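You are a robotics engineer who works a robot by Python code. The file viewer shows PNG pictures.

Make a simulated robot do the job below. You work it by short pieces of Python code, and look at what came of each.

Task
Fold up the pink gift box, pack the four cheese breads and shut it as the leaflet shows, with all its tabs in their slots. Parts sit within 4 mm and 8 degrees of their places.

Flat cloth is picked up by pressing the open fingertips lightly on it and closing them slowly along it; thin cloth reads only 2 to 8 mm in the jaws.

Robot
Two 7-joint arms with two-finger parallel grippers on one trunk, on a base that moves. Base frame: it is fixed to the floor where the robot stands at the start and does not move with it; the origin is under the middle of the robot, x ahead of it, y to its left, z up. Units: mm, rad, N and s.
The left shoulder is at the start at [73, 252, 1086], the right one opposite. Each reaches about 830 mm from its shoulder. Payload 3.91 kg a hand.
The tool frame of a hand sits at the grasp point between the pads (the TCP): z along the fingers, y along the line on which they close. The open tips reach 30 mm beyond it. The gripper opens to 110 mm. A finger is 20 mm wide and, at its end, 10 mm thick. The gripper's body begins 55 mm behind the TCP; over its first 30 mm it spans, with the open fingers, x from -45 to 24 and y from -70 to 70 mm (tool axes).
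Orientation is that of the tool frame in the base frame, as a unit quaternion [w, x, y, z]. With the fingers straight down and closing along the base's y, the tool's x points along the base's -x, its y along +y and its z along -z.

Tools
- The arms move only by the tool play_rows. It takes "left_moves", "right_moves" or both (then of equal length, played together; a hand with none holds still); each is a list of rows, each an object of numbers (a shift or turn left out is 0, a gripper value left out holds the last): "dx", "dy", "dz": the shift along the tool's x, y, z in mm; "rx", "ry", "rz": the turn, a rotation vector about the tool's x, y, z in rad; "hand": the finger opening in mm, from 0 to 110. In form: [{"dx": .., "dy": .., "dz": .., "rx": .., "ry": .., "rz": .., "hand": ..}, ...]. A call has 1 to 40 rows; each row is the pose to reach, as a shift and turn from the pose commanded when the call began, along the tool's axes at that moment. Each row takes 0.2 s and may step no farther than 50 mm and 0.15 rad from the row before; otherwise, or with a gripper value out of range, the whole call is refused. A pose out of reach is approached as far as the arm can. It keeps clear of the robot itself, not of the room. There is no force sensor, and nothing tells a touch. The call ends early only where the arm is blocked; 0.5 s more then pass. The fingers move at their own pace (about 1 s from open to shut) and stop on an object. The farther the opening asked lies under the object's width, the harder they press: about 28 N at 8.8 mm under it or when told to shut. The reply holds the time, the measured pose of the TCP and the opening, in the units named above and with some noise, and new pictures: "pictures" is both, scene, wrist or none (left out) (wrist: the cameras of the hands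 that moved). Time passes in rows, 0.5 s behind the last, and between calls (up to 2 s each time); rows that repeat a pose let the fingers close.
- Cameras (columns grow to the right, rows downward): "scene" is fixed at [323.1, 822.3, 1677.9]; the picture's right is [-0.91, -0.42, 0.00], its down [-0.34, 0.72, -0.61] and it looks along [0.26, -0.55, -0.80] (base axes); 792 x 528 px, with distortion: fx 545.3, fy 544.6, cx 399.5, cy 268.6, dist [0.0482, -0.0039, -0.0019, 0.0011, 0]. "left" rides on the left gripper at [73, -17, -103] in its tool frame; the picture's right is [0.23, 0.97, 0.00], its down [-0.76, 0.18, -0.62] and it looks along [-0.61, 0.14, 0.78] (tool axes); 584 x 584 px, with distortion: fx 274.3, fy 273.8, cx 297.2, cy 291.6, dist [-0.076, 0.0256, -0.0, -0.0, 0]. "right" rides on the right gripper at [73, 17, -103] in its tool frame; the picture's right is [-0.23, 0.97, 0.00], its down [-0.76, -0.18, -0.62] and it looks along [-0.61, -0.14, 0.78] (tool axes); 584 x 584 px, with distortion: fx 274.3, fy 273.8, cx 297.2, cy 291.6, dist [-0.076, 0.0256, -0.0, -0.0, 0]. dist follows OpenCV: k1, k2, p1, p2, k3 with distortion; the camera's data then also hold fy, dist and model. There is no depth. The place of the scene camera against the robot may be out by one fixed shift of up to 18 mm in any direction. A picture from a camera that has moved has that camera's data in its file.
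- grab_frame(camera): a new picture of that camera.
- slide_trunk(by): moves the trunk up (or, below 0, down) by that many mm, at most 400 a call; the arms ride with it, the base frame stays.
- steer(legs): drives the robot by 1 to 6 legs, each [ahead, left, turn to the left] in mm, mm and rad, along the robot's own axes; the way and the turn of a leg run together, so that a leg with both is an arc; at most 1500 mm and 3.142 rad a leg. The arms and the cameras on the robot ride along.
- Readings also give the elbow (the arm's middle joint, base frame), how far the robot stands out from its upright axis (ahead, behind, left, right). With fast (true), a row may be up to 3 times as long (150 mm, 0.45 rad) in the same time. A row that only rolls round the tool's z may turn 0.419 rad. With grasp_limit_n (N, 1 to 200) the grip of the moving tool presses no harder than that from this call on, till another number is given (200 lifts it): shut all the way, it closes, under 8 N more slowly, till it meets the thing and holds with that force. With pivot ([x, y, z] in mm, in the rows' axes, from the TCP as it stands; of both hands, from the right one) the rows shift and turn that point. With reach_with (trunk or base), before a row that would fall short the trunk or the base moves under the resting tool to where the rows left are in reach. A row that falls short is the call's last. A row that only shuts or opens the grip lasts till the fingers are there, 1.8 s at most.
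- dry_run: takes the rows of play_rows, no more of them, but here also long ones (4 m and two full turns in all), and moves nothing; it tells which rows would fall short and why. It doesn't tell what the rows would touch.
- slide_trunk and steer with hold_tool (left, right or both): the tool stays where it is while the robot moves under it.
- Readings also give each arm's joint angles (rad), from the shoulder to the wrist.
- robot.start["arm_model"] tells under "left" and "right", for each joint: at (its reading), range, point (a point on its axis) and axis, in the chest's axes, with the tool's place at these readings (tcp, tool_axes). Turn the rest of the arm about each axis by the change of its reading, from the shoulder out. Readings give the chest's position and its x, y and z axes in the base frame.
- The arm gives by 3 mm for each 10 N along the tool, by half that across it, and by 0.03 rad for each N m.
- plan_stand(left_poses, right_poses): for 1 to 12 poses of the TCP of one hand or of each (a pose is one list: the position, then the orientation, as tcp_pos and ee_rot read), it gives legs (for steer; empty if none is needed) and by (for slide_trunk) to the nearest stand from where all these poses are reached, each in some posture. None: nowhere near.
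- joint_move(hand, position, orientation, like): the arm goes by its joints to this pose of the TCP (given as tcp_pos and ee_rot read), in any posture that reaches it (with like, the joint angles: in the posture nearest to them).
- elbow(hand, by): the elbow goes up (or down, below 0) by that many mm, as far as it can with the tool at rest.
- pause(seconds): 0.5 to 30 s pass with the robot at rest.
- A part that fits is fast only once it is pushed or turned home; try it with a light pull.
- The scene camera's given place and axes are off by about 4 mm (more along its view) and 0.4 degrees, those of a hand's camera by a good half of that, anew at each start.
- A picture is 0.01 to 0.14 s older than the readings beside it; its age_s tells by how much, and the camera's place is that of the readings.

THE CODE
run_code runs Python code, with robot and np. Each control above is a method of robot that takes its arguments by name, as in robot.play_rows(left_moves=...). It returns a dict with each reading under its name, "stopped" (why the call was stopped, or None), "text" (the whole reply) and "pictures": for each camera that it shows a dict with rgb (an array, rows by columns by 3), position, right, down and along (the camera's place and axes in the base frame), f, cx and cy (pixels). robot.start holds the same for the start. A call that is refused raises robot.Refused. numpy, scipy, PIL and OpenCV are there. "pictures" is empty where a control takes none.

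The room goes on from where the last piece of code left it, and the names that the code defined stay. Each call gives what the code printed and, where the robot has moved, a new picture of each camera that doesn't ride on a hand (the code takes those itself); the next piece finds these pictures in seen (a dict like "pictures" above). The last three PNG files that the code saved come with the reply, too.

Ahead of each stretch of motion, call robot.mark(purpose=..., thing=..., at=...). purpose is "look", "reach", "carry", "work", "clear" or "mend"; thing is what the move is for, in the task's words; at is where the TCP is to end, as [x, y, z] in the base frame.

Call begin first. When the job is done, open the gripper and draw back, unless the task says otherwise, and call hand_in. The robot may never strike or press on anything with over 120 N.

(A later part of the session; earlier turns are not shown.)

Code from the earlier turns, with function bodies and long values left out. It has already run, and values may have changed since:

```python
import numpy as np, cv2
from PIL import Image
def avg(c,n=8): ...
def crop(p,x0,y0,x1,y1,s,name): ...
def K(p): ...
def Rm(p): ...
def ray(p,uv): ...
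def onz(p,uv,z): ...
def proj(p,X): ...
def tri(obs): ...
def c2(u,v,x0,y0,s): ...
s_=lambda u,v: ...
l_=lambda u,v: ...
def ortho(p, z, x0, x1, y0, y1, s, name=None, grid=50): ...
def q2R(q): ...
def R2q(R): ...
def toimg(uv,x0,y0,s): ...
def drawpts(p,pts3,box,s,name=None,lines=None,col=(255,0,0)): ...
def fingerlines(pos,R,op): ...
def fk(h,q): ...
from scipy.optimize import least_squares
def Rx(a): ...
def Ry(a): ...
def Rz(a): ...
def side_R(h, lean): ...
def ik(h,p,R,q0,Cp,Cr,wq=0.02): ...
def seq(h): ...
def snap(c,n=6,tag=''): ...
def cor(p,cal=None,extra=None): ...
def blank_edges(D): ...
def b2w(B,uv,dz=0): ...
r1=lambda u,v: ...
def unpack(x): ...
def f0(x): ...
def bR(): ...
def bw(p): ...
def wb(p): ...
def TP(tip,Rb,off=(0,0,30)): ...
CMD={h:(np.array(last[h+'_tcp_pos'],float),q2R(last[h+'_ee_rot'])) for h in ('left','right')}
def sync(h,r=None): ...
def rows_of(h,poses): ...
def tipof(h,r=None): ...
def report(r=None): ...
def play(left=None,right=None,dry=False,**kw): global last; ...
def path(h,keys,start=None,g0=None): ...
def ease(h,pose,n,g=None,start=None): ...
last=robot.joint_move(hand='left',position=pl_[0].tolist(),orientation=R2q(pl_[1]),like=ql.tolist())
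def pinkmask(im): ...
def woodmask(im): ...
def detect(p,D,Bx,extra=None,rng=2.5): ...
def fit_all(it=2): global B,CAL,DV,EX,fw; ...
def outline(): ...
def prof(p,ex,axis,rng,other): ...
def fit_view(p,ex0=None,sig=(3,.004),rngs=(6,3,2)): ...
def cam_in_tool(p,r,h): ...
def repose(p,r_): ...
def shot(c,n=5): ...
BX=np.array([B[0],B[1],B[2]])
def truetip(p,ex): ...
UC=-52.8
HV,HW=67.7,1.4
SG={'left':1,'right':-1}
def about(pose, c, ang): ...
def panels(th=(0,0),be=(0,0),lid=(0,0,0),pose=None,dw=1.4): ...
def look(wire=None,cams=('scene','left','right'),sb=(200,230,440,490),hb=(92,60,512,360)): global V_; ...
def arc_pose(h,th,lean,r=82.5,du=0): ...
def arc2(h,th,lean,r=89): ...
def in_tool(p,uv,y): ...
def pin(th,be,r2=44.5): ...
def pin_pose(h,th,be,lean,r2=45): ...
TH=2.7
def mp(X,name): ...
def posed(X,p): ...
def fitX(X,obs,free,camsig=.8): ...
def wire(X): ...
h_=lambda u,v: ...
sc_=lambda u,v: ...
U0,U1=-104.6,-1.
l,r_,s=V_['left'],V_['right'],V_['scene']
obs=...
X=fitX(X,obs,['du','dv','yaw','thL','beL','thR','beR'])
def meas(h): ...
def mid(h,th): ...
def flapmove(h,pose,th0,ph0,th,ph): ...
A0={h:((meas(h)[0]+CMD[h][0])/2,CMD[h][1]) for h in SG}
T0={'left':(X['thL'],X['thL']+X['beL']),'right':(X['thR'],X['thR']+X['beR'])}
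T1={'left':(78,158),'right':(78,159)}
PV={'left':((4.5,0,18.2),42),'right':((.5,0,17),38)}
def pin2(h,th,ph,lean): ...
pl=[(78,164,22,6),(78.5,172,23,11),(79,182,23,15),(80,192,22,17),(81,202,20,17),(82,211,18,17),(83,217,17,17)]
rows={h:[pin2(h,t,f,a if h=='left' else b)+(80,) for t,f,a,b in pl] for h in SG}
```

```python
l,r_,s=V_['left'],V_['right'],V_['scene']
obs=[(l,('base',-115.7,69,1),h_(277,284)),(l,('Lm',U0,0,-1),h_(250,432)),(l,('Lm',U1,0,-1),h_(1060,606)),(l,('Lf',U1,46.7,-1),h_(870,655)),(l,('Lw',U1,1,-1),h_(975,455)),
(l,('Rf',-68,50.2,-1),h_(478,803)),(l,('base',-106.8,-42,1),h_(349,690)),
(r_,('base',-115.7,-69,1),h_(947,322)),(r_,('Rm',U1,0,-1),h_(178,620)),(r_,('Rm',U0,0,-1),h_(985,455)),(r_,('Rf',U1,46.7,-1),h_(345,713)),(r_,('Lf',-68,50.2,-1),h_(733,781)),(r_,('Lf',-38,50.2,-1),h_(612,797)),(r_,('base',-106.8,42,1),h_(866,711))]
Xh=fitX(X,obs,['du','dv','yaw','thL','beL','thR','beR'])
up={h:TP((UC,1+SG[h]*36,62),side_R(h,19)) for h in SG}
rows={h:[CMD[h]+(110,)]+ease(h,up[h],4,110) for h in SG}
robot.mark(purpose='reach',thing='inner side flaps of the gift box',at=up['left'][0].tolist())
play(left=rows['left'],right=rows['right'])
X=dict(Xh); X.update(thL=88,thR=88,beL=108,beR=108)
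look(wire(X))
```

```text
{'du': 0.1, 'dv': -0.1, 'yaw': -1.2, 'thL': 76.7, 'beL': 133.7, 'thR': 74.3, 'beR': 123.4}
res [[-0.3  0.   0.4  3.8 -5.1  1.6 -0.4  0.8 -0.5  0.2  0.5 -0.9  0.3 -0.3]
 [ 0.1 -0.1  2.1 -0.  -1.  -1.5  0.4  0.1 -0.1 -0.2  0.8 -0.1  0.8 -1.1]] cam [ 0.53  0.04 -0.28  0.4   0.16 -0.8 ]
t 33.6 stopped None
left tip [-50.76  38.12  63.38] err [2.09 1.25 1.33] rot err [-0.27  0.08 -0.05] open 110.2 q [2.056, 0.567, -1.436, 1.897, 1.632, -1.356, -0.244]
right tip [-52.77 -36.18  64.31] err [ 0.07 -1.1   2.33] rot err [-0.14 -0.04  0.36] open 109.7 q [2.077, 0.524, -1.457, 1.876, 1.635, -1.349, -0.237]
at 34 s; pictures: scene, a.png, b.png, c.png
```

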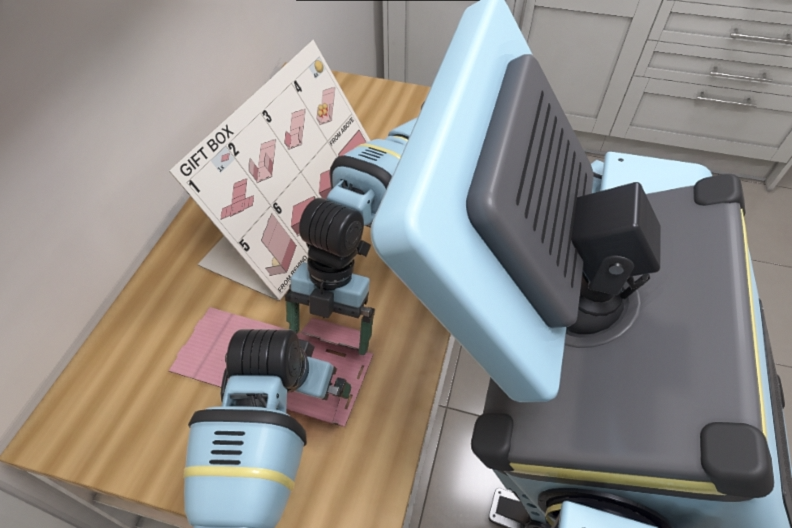

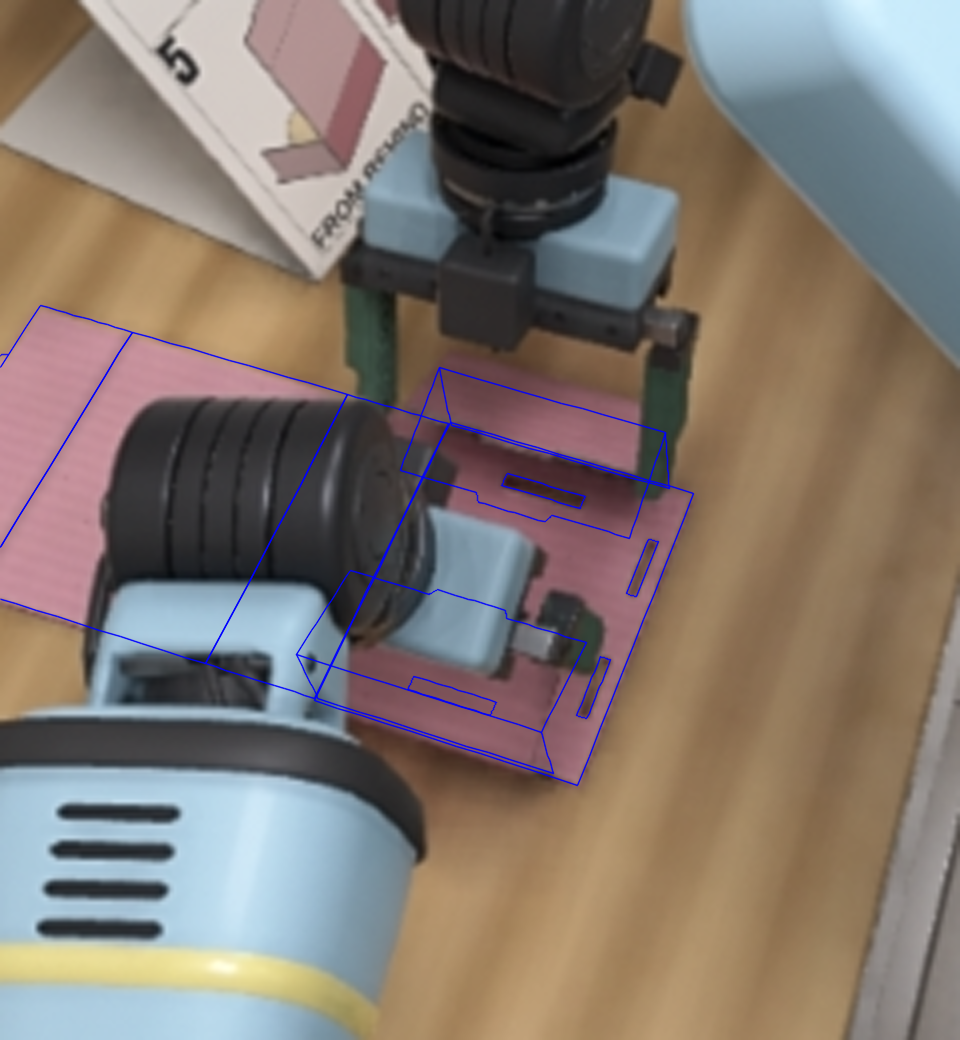

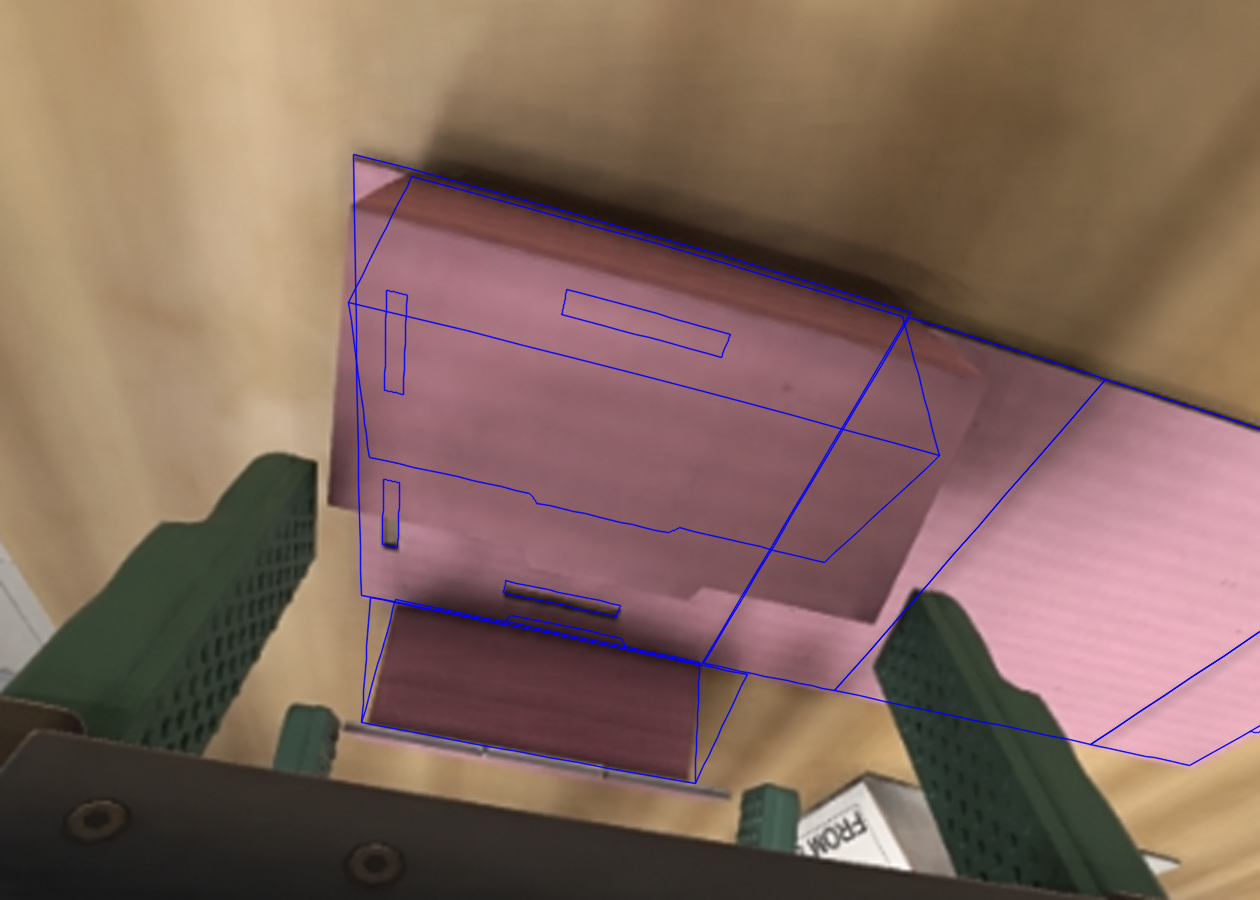

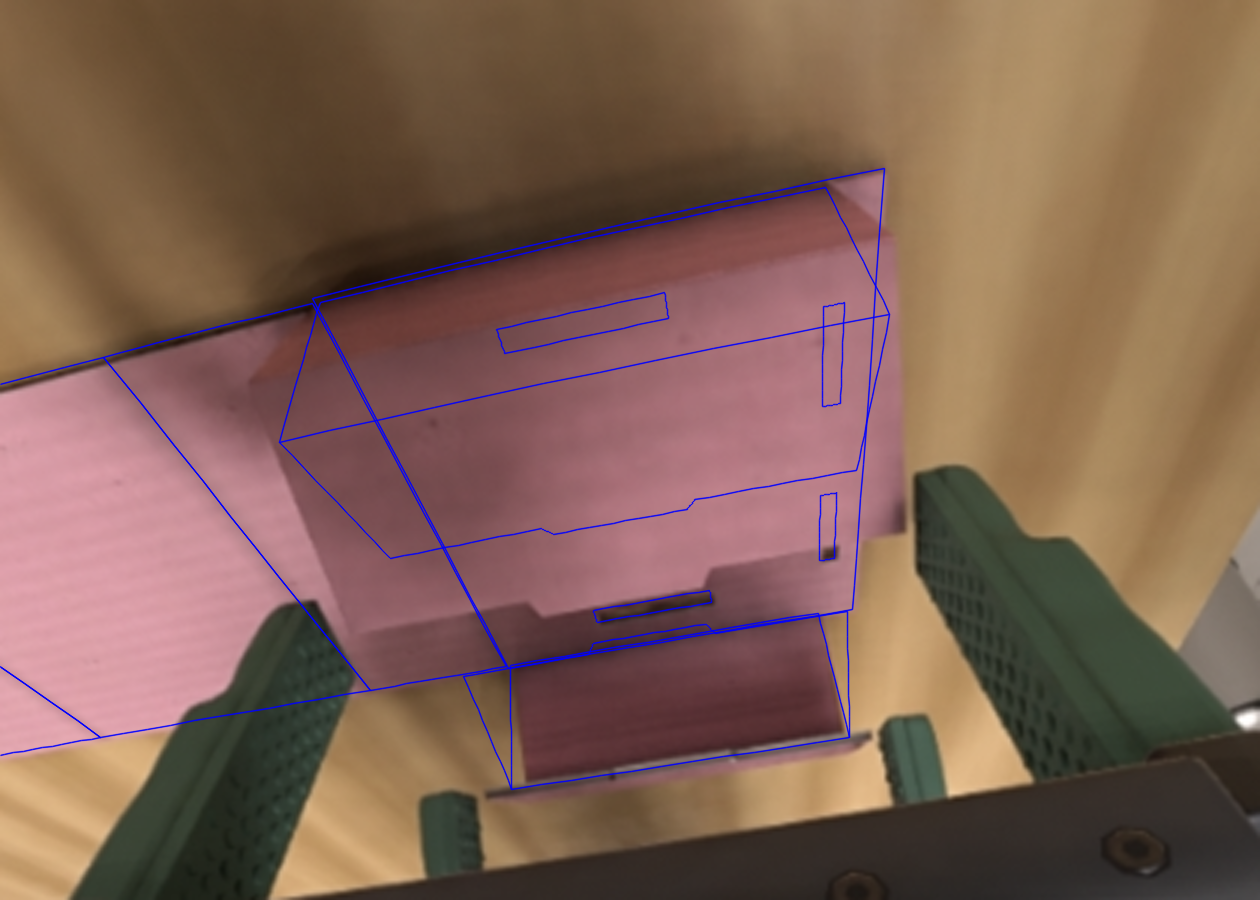

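```python
l,r_,s=V_['left'],V_['right'],V_['scene']
obs=[(l,('base',-115.7,69,1),h_(355,160)),(l,('Lm',U0,0,-1),h_(352,206)),(l,('Lm',U1,0,-1),h_(986,378)),(l,('Lf',U1,46.7,-1),h_(873,623)),(l,('Lf',U0,46.7,-1),h_(329,503)),
(l,('Rf',U0,46.7,0),h_(346,727)),(l,('Rf',U1,46.7,0),h_(731,794)),(l,('base',-106.8,-42,1),h_(391,549)),
(r_,('base',-115.7,-69,1),h_(885,171)),(r_,('Rm',U1,0,-1),h_(249,383)),(r_,('Rm',U0,0,-1),h_(892,236)),(r_,('Rf',U0,46.7,-1),h_(905,532)),(r_,('Lf',U0,46.7,0),h_(872,736)),(r_,('Lf',U1,46.7,0),h_(486,795)),(r_,('base',-106.8,42,1),h_(828,560))]
X=fitX(X,obs,['du','dv','yaw','thL','beL','thR','beR'])
```

```text
{'du': 0.1, 'dv': 0.0, 'yaw': -0.9, 'thL': 70.4, 'beL': 85.8, 'thR': 74.3, 'beR': 80.2}
res [[-0.6 -0.1  0.2  0.1 -0.1 -0.3  0.3  0.1  0.1 -0.8  0.2  0.1 -0.2 -0.5  0.4]
 [-0.1 -0.3  0.1 -0.1  0.4 -0.4  0.1  0.2 -0.1 -0.2 -0.   0.5 -0.3  0.1  0.3]] cam [-0.44  0.   -0.64 -0.58  0.35 -0.61]
at 34 s; pictures: none, as the robot has not moved
```

```python
def rebase():
    global BX
    o=posed(X,(0,0,0)); BX=np.array([o[0],o[1],BX[2]+np.radians(X['yaw'])]); X.update(du=0,dv=0,yaw=0)
rebase()
OFF={'left':np.array([.4,1.1,1.3]),'right':np.array([.6,-1.1,1.8])}
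def SP(h,v,w,lean,x=0,u=UC): return TP(np.array([u,SG[h]*v,w])-OFF[h],side_R(h,lean),off=(x,0,30))
def wallpt(th,r): a=np.radians(th); return HV+r*np.cos(a)+1.35*np.sin(a),HW+r*np.sin(a)-1.35*np.cos(a)
rows={}
for h in SG:
    rows[h]=[SP(h,52,72,19)+(110,),SP(h,78,69,19)+(70,),SP(h,100,56,18)+(70,),SP(h,102,40,17)+(70,)]
    rows[h]+=[SP(h,*wallpt(t,34),17,x=-9.3)+(70,) for t in (68,84,100,114,125,130)]
play(left=rows['left'],right=rows['right'],dry=True)
robot.mark(purpose='work',thing='side walls of the gift box',at=rows['left'][-1][0].tolist())
play(left=rows['left'],right=rows['right'])
Xh=dict(X); Xh.update(thL=130,thR=130)
look(wire(Xh))
```

```text
every row is in reach
t 36.1 stopped None
left tip [-54.97  55.54  25.9 ] err [-1.79  0.84  1.62] rot err [ 0.05 -0.05 -0.  ] open 77.2 q [2.012, 0.599, -1.487, 1.913, 1.573, -1.335, -0.279]
right tip [-51.87 -56.93  24.78] err [ 1.63 -2.16  1.02] rot err [-0.2   0.24 -0.14] open 77.6 q [2.014, 0.565, -1.492, 1.897, 1.564, -1.333, -0.239]
at 36 s; pictures: scene, a.png, b.png, c.png
```

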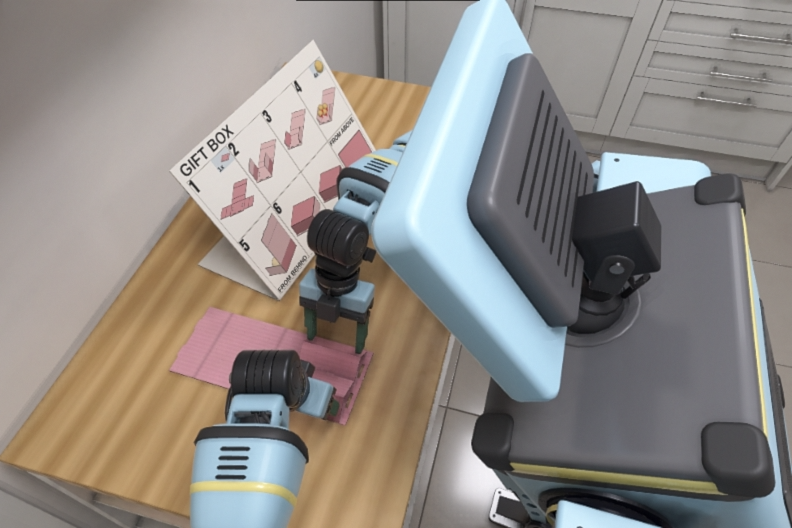

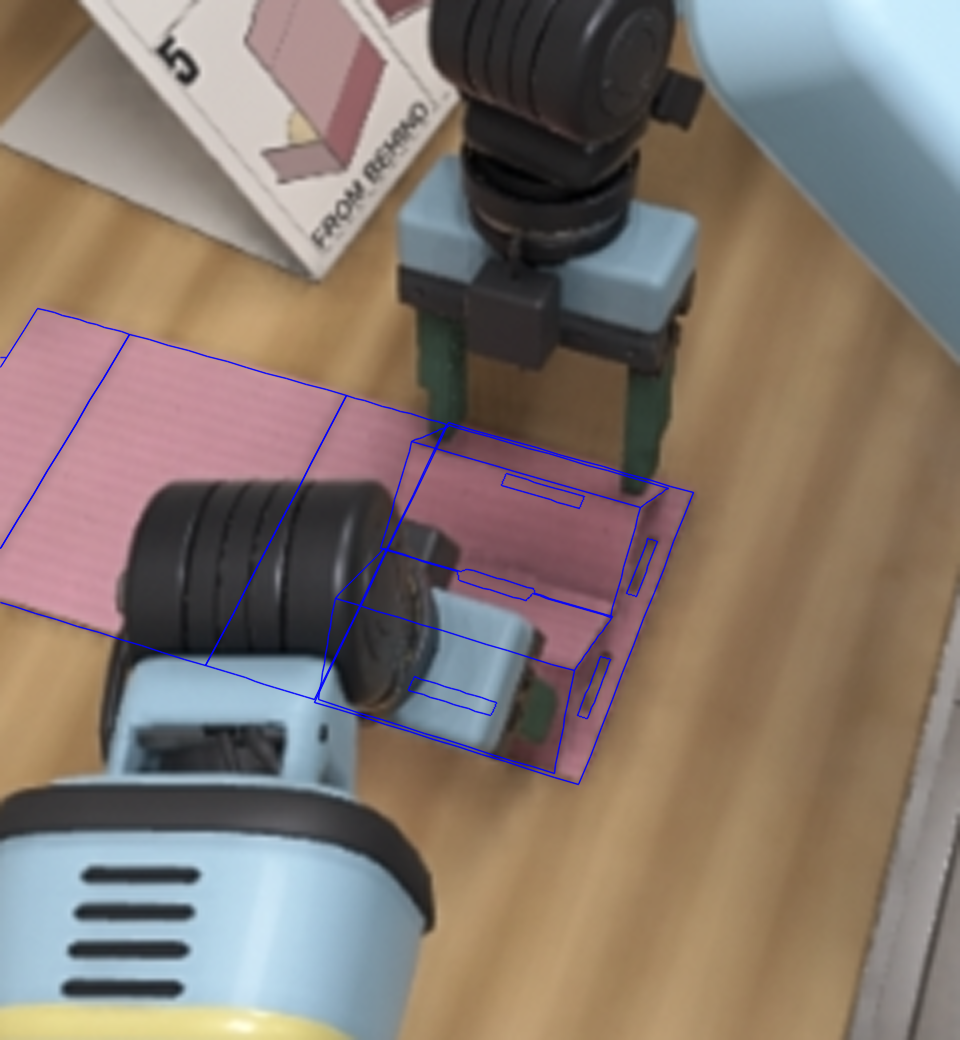

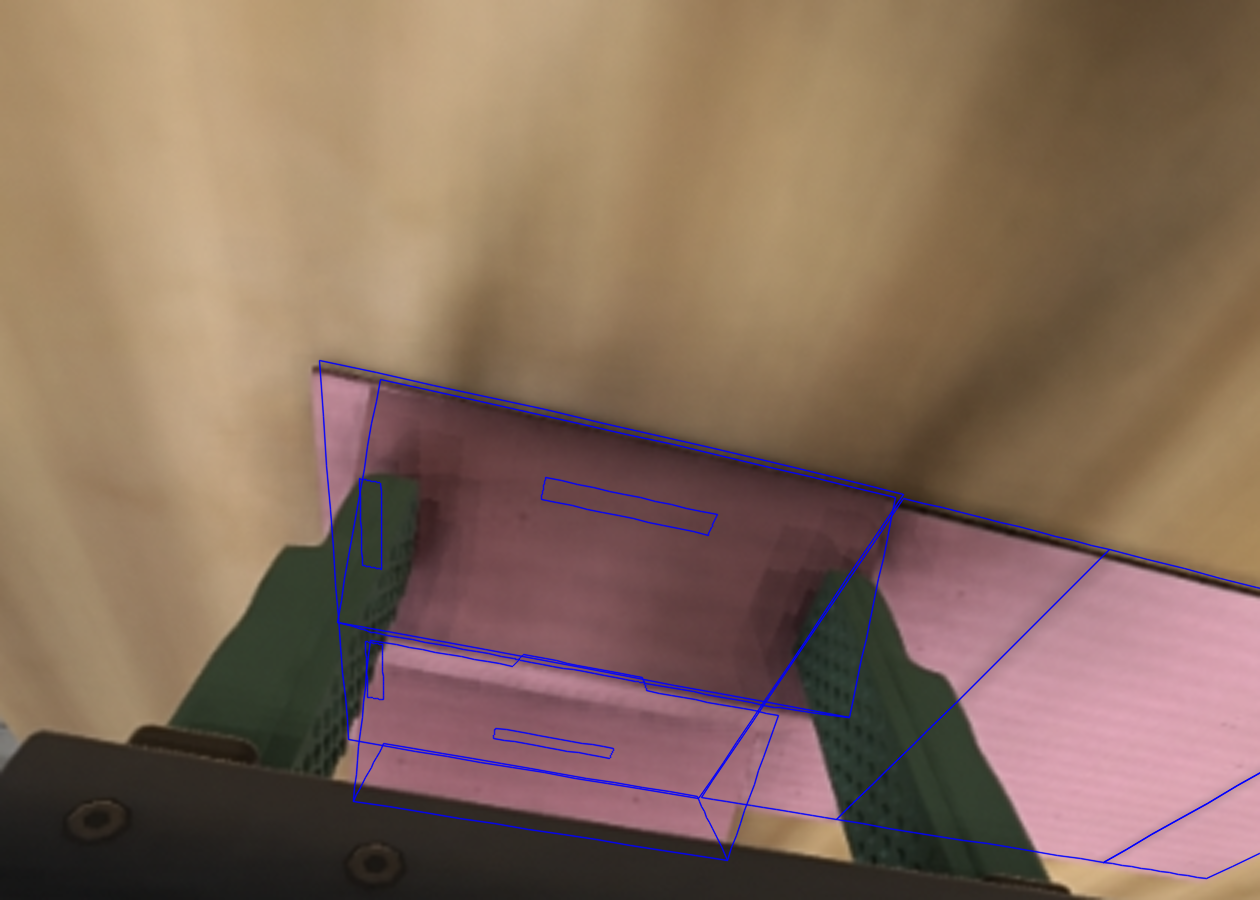

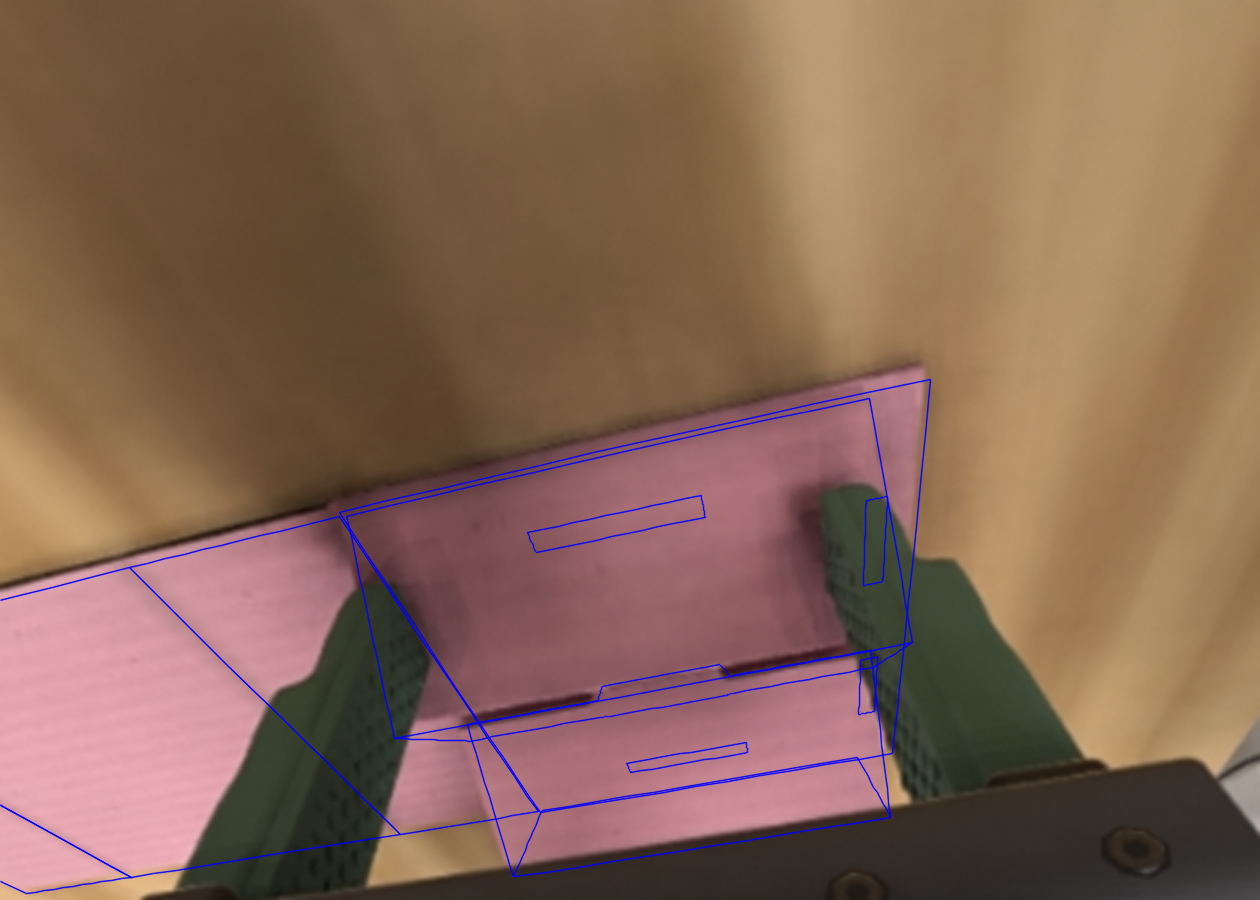

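```python
rows={}
for h in SG:
    rows[h]=[SP(h,53,34,17,x=-9.3)+(70,),SP(h,65,46,17,x=-9.3)+(70,),SP(h,68,62,18,x=-9.3)+(70,),SP(h,62,64,20,x=9.3)+(70,),SP(h,46,62,22,x=9.3)+(70,)]
robot.mark(purpose='reach',thing='inner side flaps of the gift box',at=rows['left'][-1][0].tolist())
play(left=rows['left'],right=rows['right'],grasp_limit_n=20)
X.update(thL=86,thR=86)
look(wire(X))
```

```text
t 37.9 stopped None
left tip [-52.58  39.03  65.78] err [0.63 2.74 1.6 ] rot err [0.02 0.05 0.12] open 69.8 q [2.042, 0.595, -1.422, 1.909, 1.648, -1.321, -0.278]
right tip [-51.55 -36.57  65.28] err [ 1.93 -0.28  1.6 ] rot err [-0.02  0.12  0.07] open 70.2 q [2.053, 0.557, -1.436, 1.899, 1.634, -1.309, -0.232]
at 38 s; pictures: scene, a.png, b.png, c.png
```

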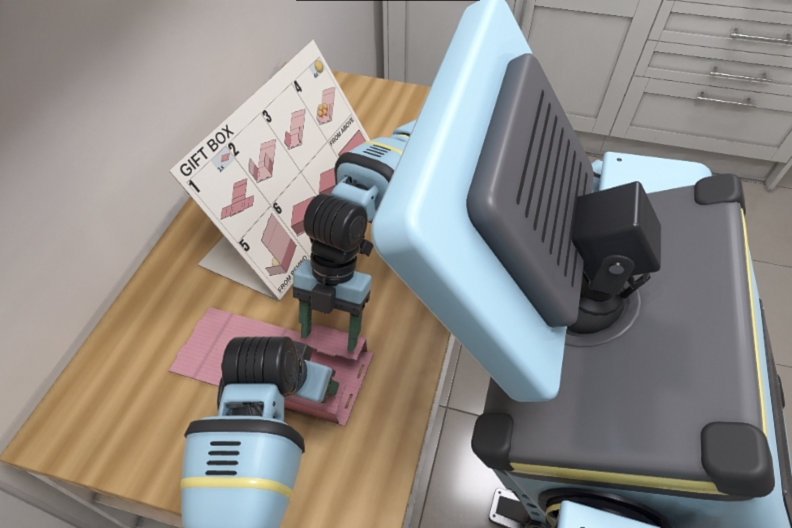

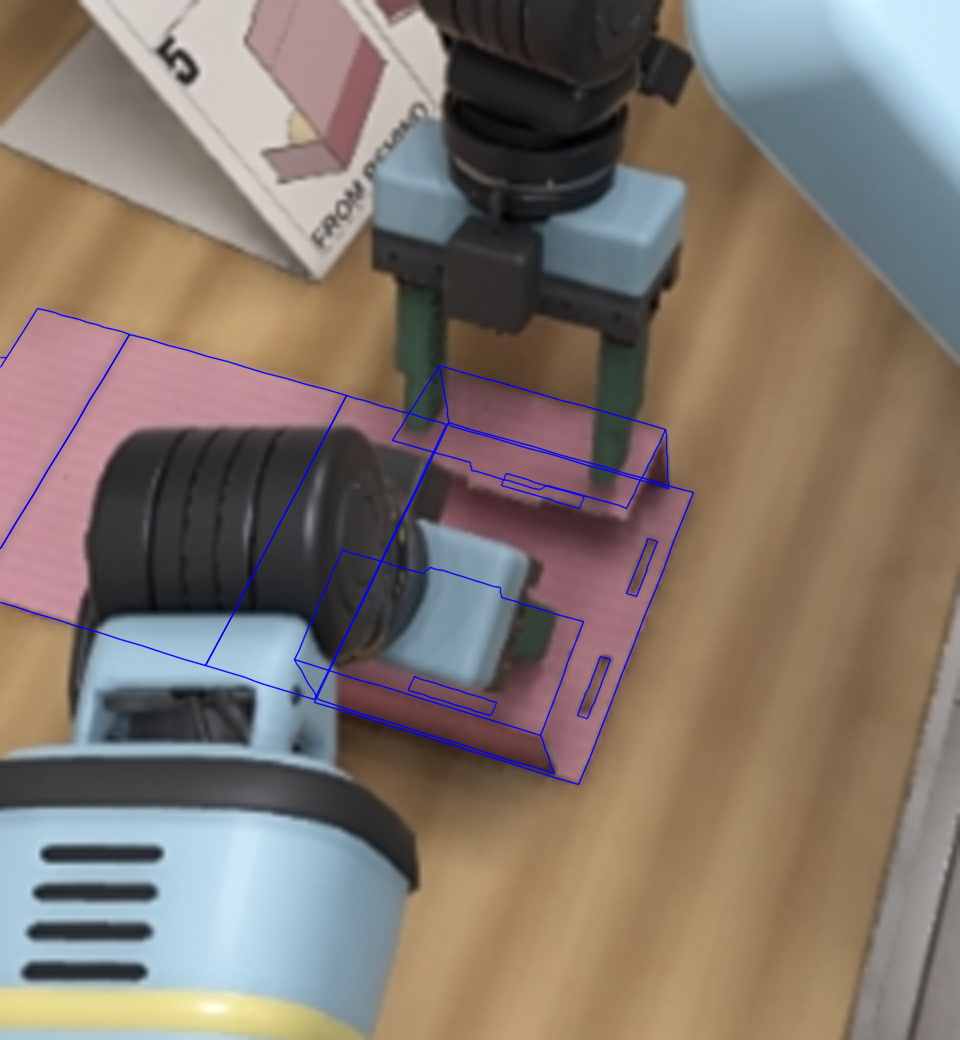

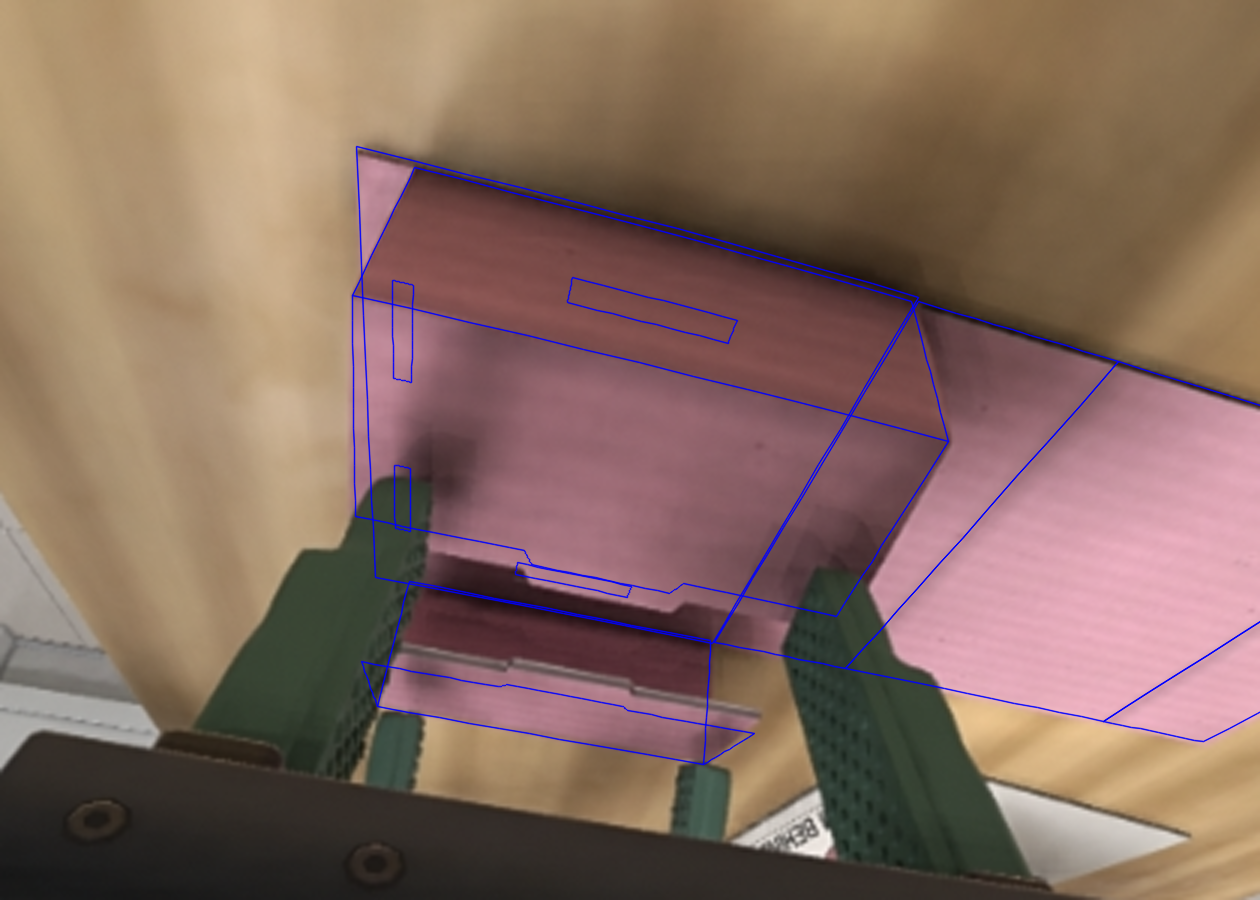

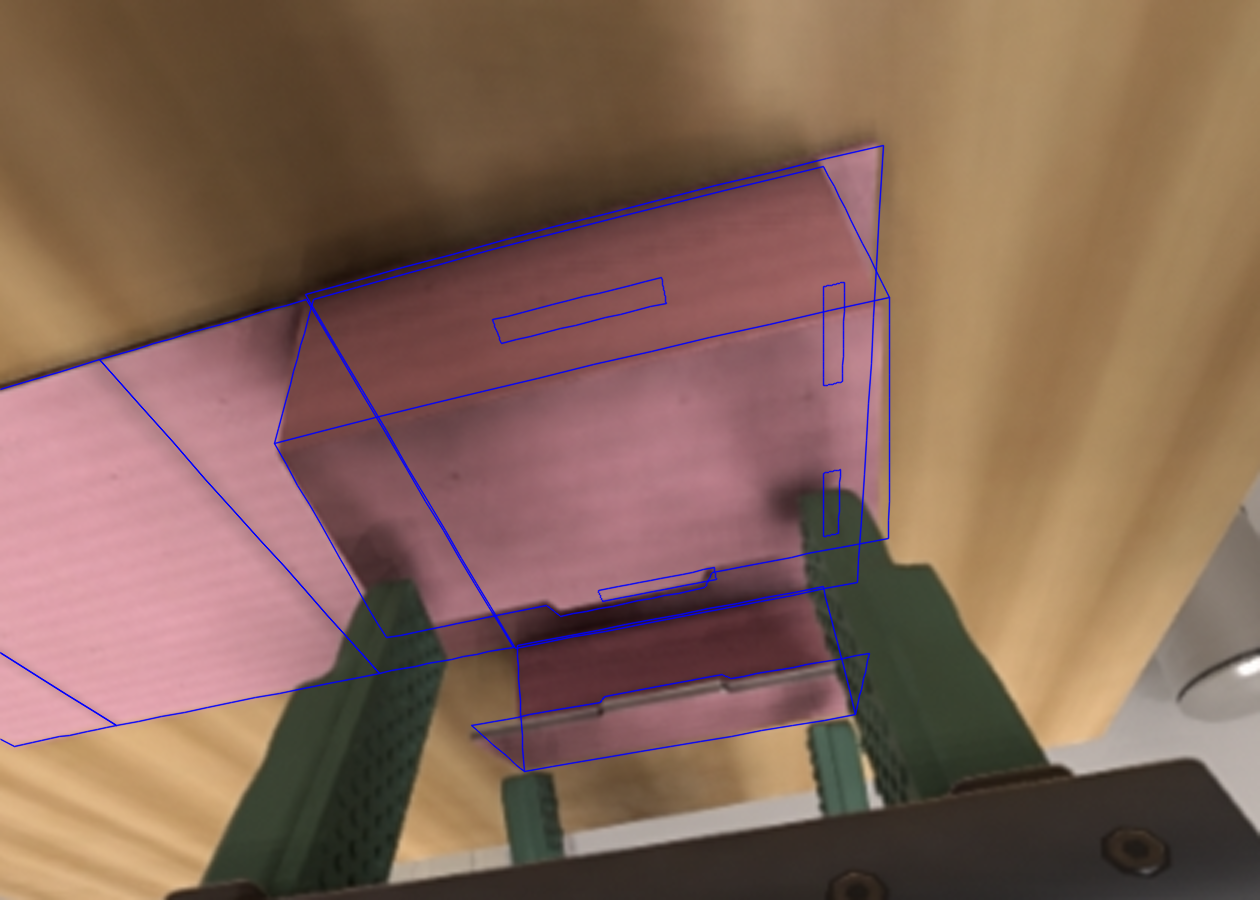

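```python
def flappt(th,ph,r2):
    a,b=np.radians(th),np.radians(ph); return HV+46*np.cos(a)+r2*np.cos(b)+1.35*np.sin(b),HW+46*np.sin(a)+r2*np.sin(b)-1.35*np.cos(b)
OFF={'left':np.array([.3,1.3,1.4]),'right':np.array([1.2,-1.0,1.6])}
pl=[(87,171,31,23),(91,184,31,24),(93,198,32,24),(93,212,33,23),(92,225,34.5,20),(91,235,36.5,17),(90,243,39,15),(90,247.5,41,14),(90,249.5,42,14)]
rows={h:[SP(h,*flappt(t,f,r2),ln,x=9.3)+(70,) for t,f,r2,ln in pl] for h in SG}
for k,a in zip(pl,rows['left']): print(k,np.round(flappt(*k[:3]),1),wb(a[0]+a[1]@[-45,0,-55]))
play(left=rows['left'],right=rows['right'],dry=True)
robot.mark(purpose='work',thing='side tabs of the gift box',at=rows['left'][-1][0].tolist())
play(left=rows['left'],right=rows['right'])
X.update(thL=90,thR=90,beL=159,beR=159)
look(None,hb=(142,170,452,360))
```

```text
(87, 171, 31, 23) [39.7 53.5] [-53.1   21.63 151.58]
(91, 184, 31, 24) [35.9 46.6] [-53.1   19.55 144.91]
(93, 198, 32, 24) [34.4 38.7] [-53.1   18.11 137.07]
(93, 212, 33, 23) [36.6 31. ] [-53.1   18.52 129.05]
(92, 225, 34.5, 20) [40.7 23.9] [-53.1   17.49 120.98]
(91, 235, 36.5, 17) [44.9 18.3] [-53.1   16.48 114.03]
(90, 243, 39, 15) [48.8 13.3] [-53.1   17.04 108.02]
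(90, 247.5, 41, 14) [50.8 10. ] [-53.1   17.34 104.25]
(90, 249.5, 42, 14) [51.7  8.5] [-53.1   18.3  102.74]
every row is in reach
t 40.0 stopped None
left tip [-53.15  40.7   11.94] err [-0.15 -0.53  2.51] rot err [-0.34 -0.22 -0.  ] open 69.8 q [2.021, 0.527, -1.531, 1.874, 1.539, -1.342, -0.241]
right tip [-54.7  -42.14   9.65] err [-0.63 -0.65  0.41] rot err [ 0.42  0.13 -0.01] open 70.2 q [2.03, 0.497, -1.543, 1.864, 1.539, -1.333, -0.204]
at 40 s; pictures: scene, a.png, b.png, c.png
```

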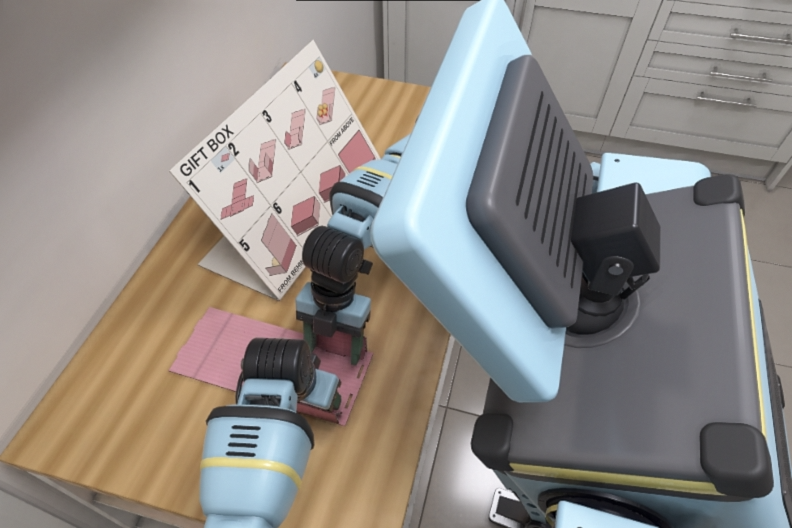

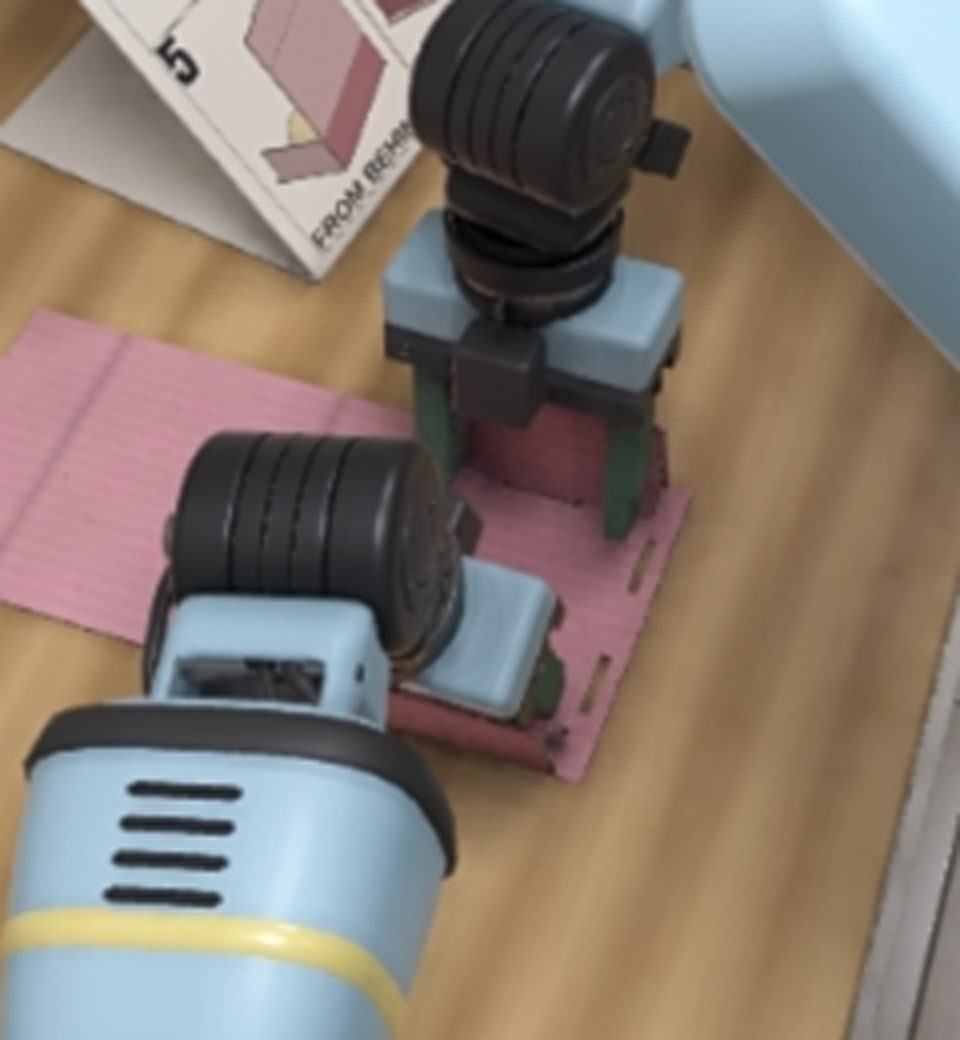

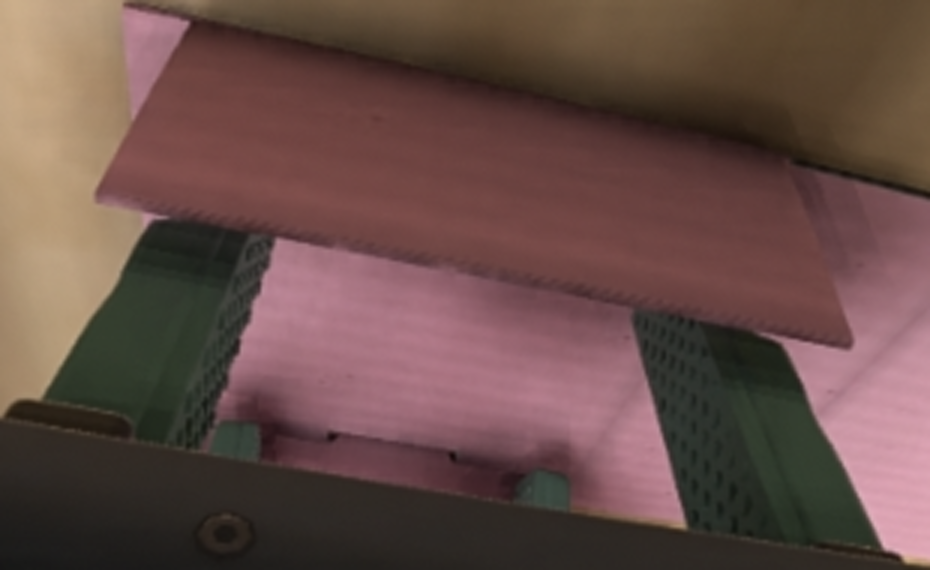

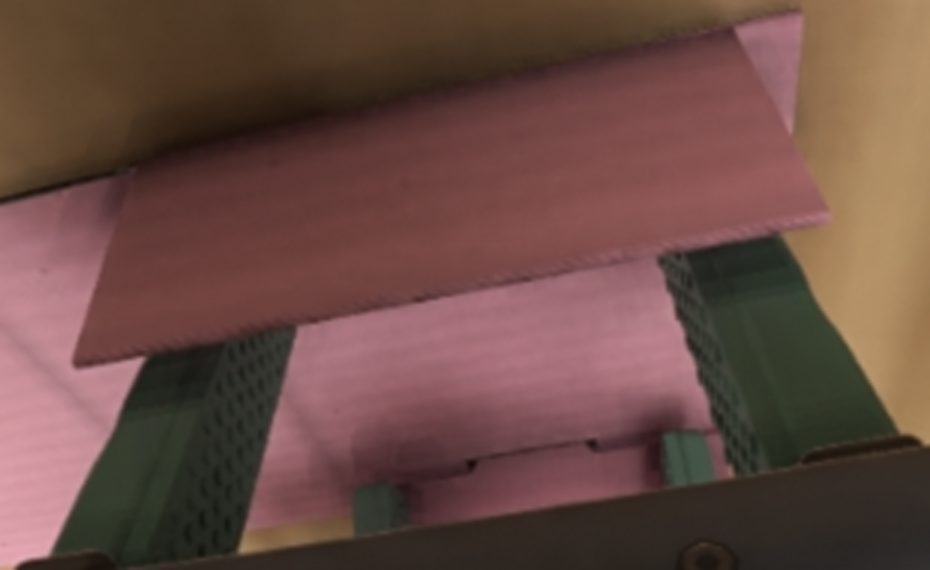

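```python
l,r_,s=V_['left'],V_['right'],V_['scene']
k_=lambda u,v:c2(u,v,142,170,3)
obs=[(l,('base',-115.7,69,1),k_(124,7)),(l,('Lm',U0,0,-1),k_(97,196)),(l,('Lm',U1,0,-1),k_(853,345)),(l,('Lw',U1,1,-1),k_(790,160)),(l,('base',-71,-46.7,1),k_(329,431)),(l,('base',-34.3,-46.7,1),k_(457,451)),
(r_,('base',-115.7,-69,1),k_(803,12)),(r_,('Rm',U1,0,-1),k_(74,363)),(r_,('Rm',U0,0,-1),k_(830,219)),(r_,('Rw',U1,1,-1),k_(137,168)),(r_,('base',-71,46.7,1),k_(596,439)),(r_,('base',-34.3,46.7,1),k_(466,460))]
X=fitX(X,obs,['du','dv','yaw','thL','thR'])
im=np.vstack([drawpts(cor(l),[],(220,295,330,340),11),drawpts(cor(r_),[],(265,297,375,342),11)]); Image.fromarray((255*(im/255.)**.7).astype(np.uint8)).save('a.png')
```

```text
{'du': -1.0, 'dv': -1.0, 'yaw': -0.1, 'thL': 85.1, 'thR': 87.1}
res [[-0.1 -0.1  0.2 -2.1  0.3  0.9  0.3 -1.   0.6 -0.  -0.3 -0.6]
 [-0.  -0.1  0.4 -1.1 -0.1  0.4  0.8  1.2 -0.  -1.1 -0.3 -0. ]] cam [-0.31 -0.3  -0.11 -0.35  2.43 -1.59]
at 40 s; pictures: a.png
```

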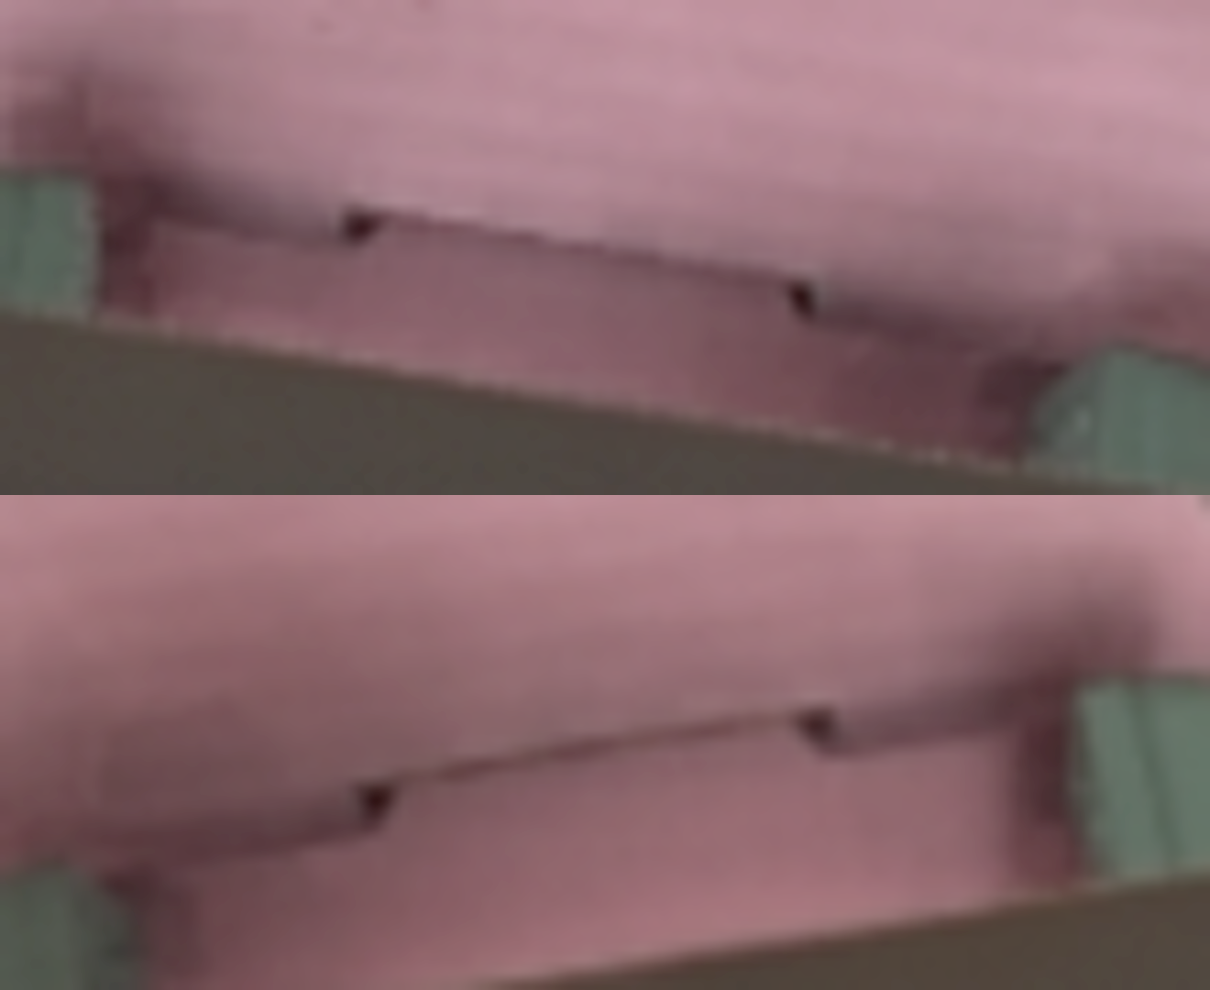

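```python
rows={h:[SP(h,49.5,8,15,x=9.3)+(70,),SP(h,45,8.5,18,x=9.3)+(70,),SP(h,43,14,19,x=9.3)+(70,)] for h in SG}
robot.mark(purpose='clear',thing='inner side flaps of the gift box',at=rows['left'][-1][0].tolist())
play(left=rows['left'],right=rows['right'])
look(None,hb=(142,140,452,360))
```

```text
t 41.5 stopped None
left tip [-53.05  34.84  16.32] err [0.09 1.89 0.71] rot err [ 0.08  0.08 -0.  ] open 69.8 q [1.993, 0.555, -1.497, 1.887, 1.552, -1.29, -0.264]
right tip [-53.54 -34.64  16.74] err [ 0.55 -1.44  1.31] rot err [0.01 0.15 0.04] open 70.2 q [2.002, 0.524, -1.511, 1.88, 1.545, -1.279, -0.222]
at 42 s; pictures: scene, a.png, b.png, c.png
```

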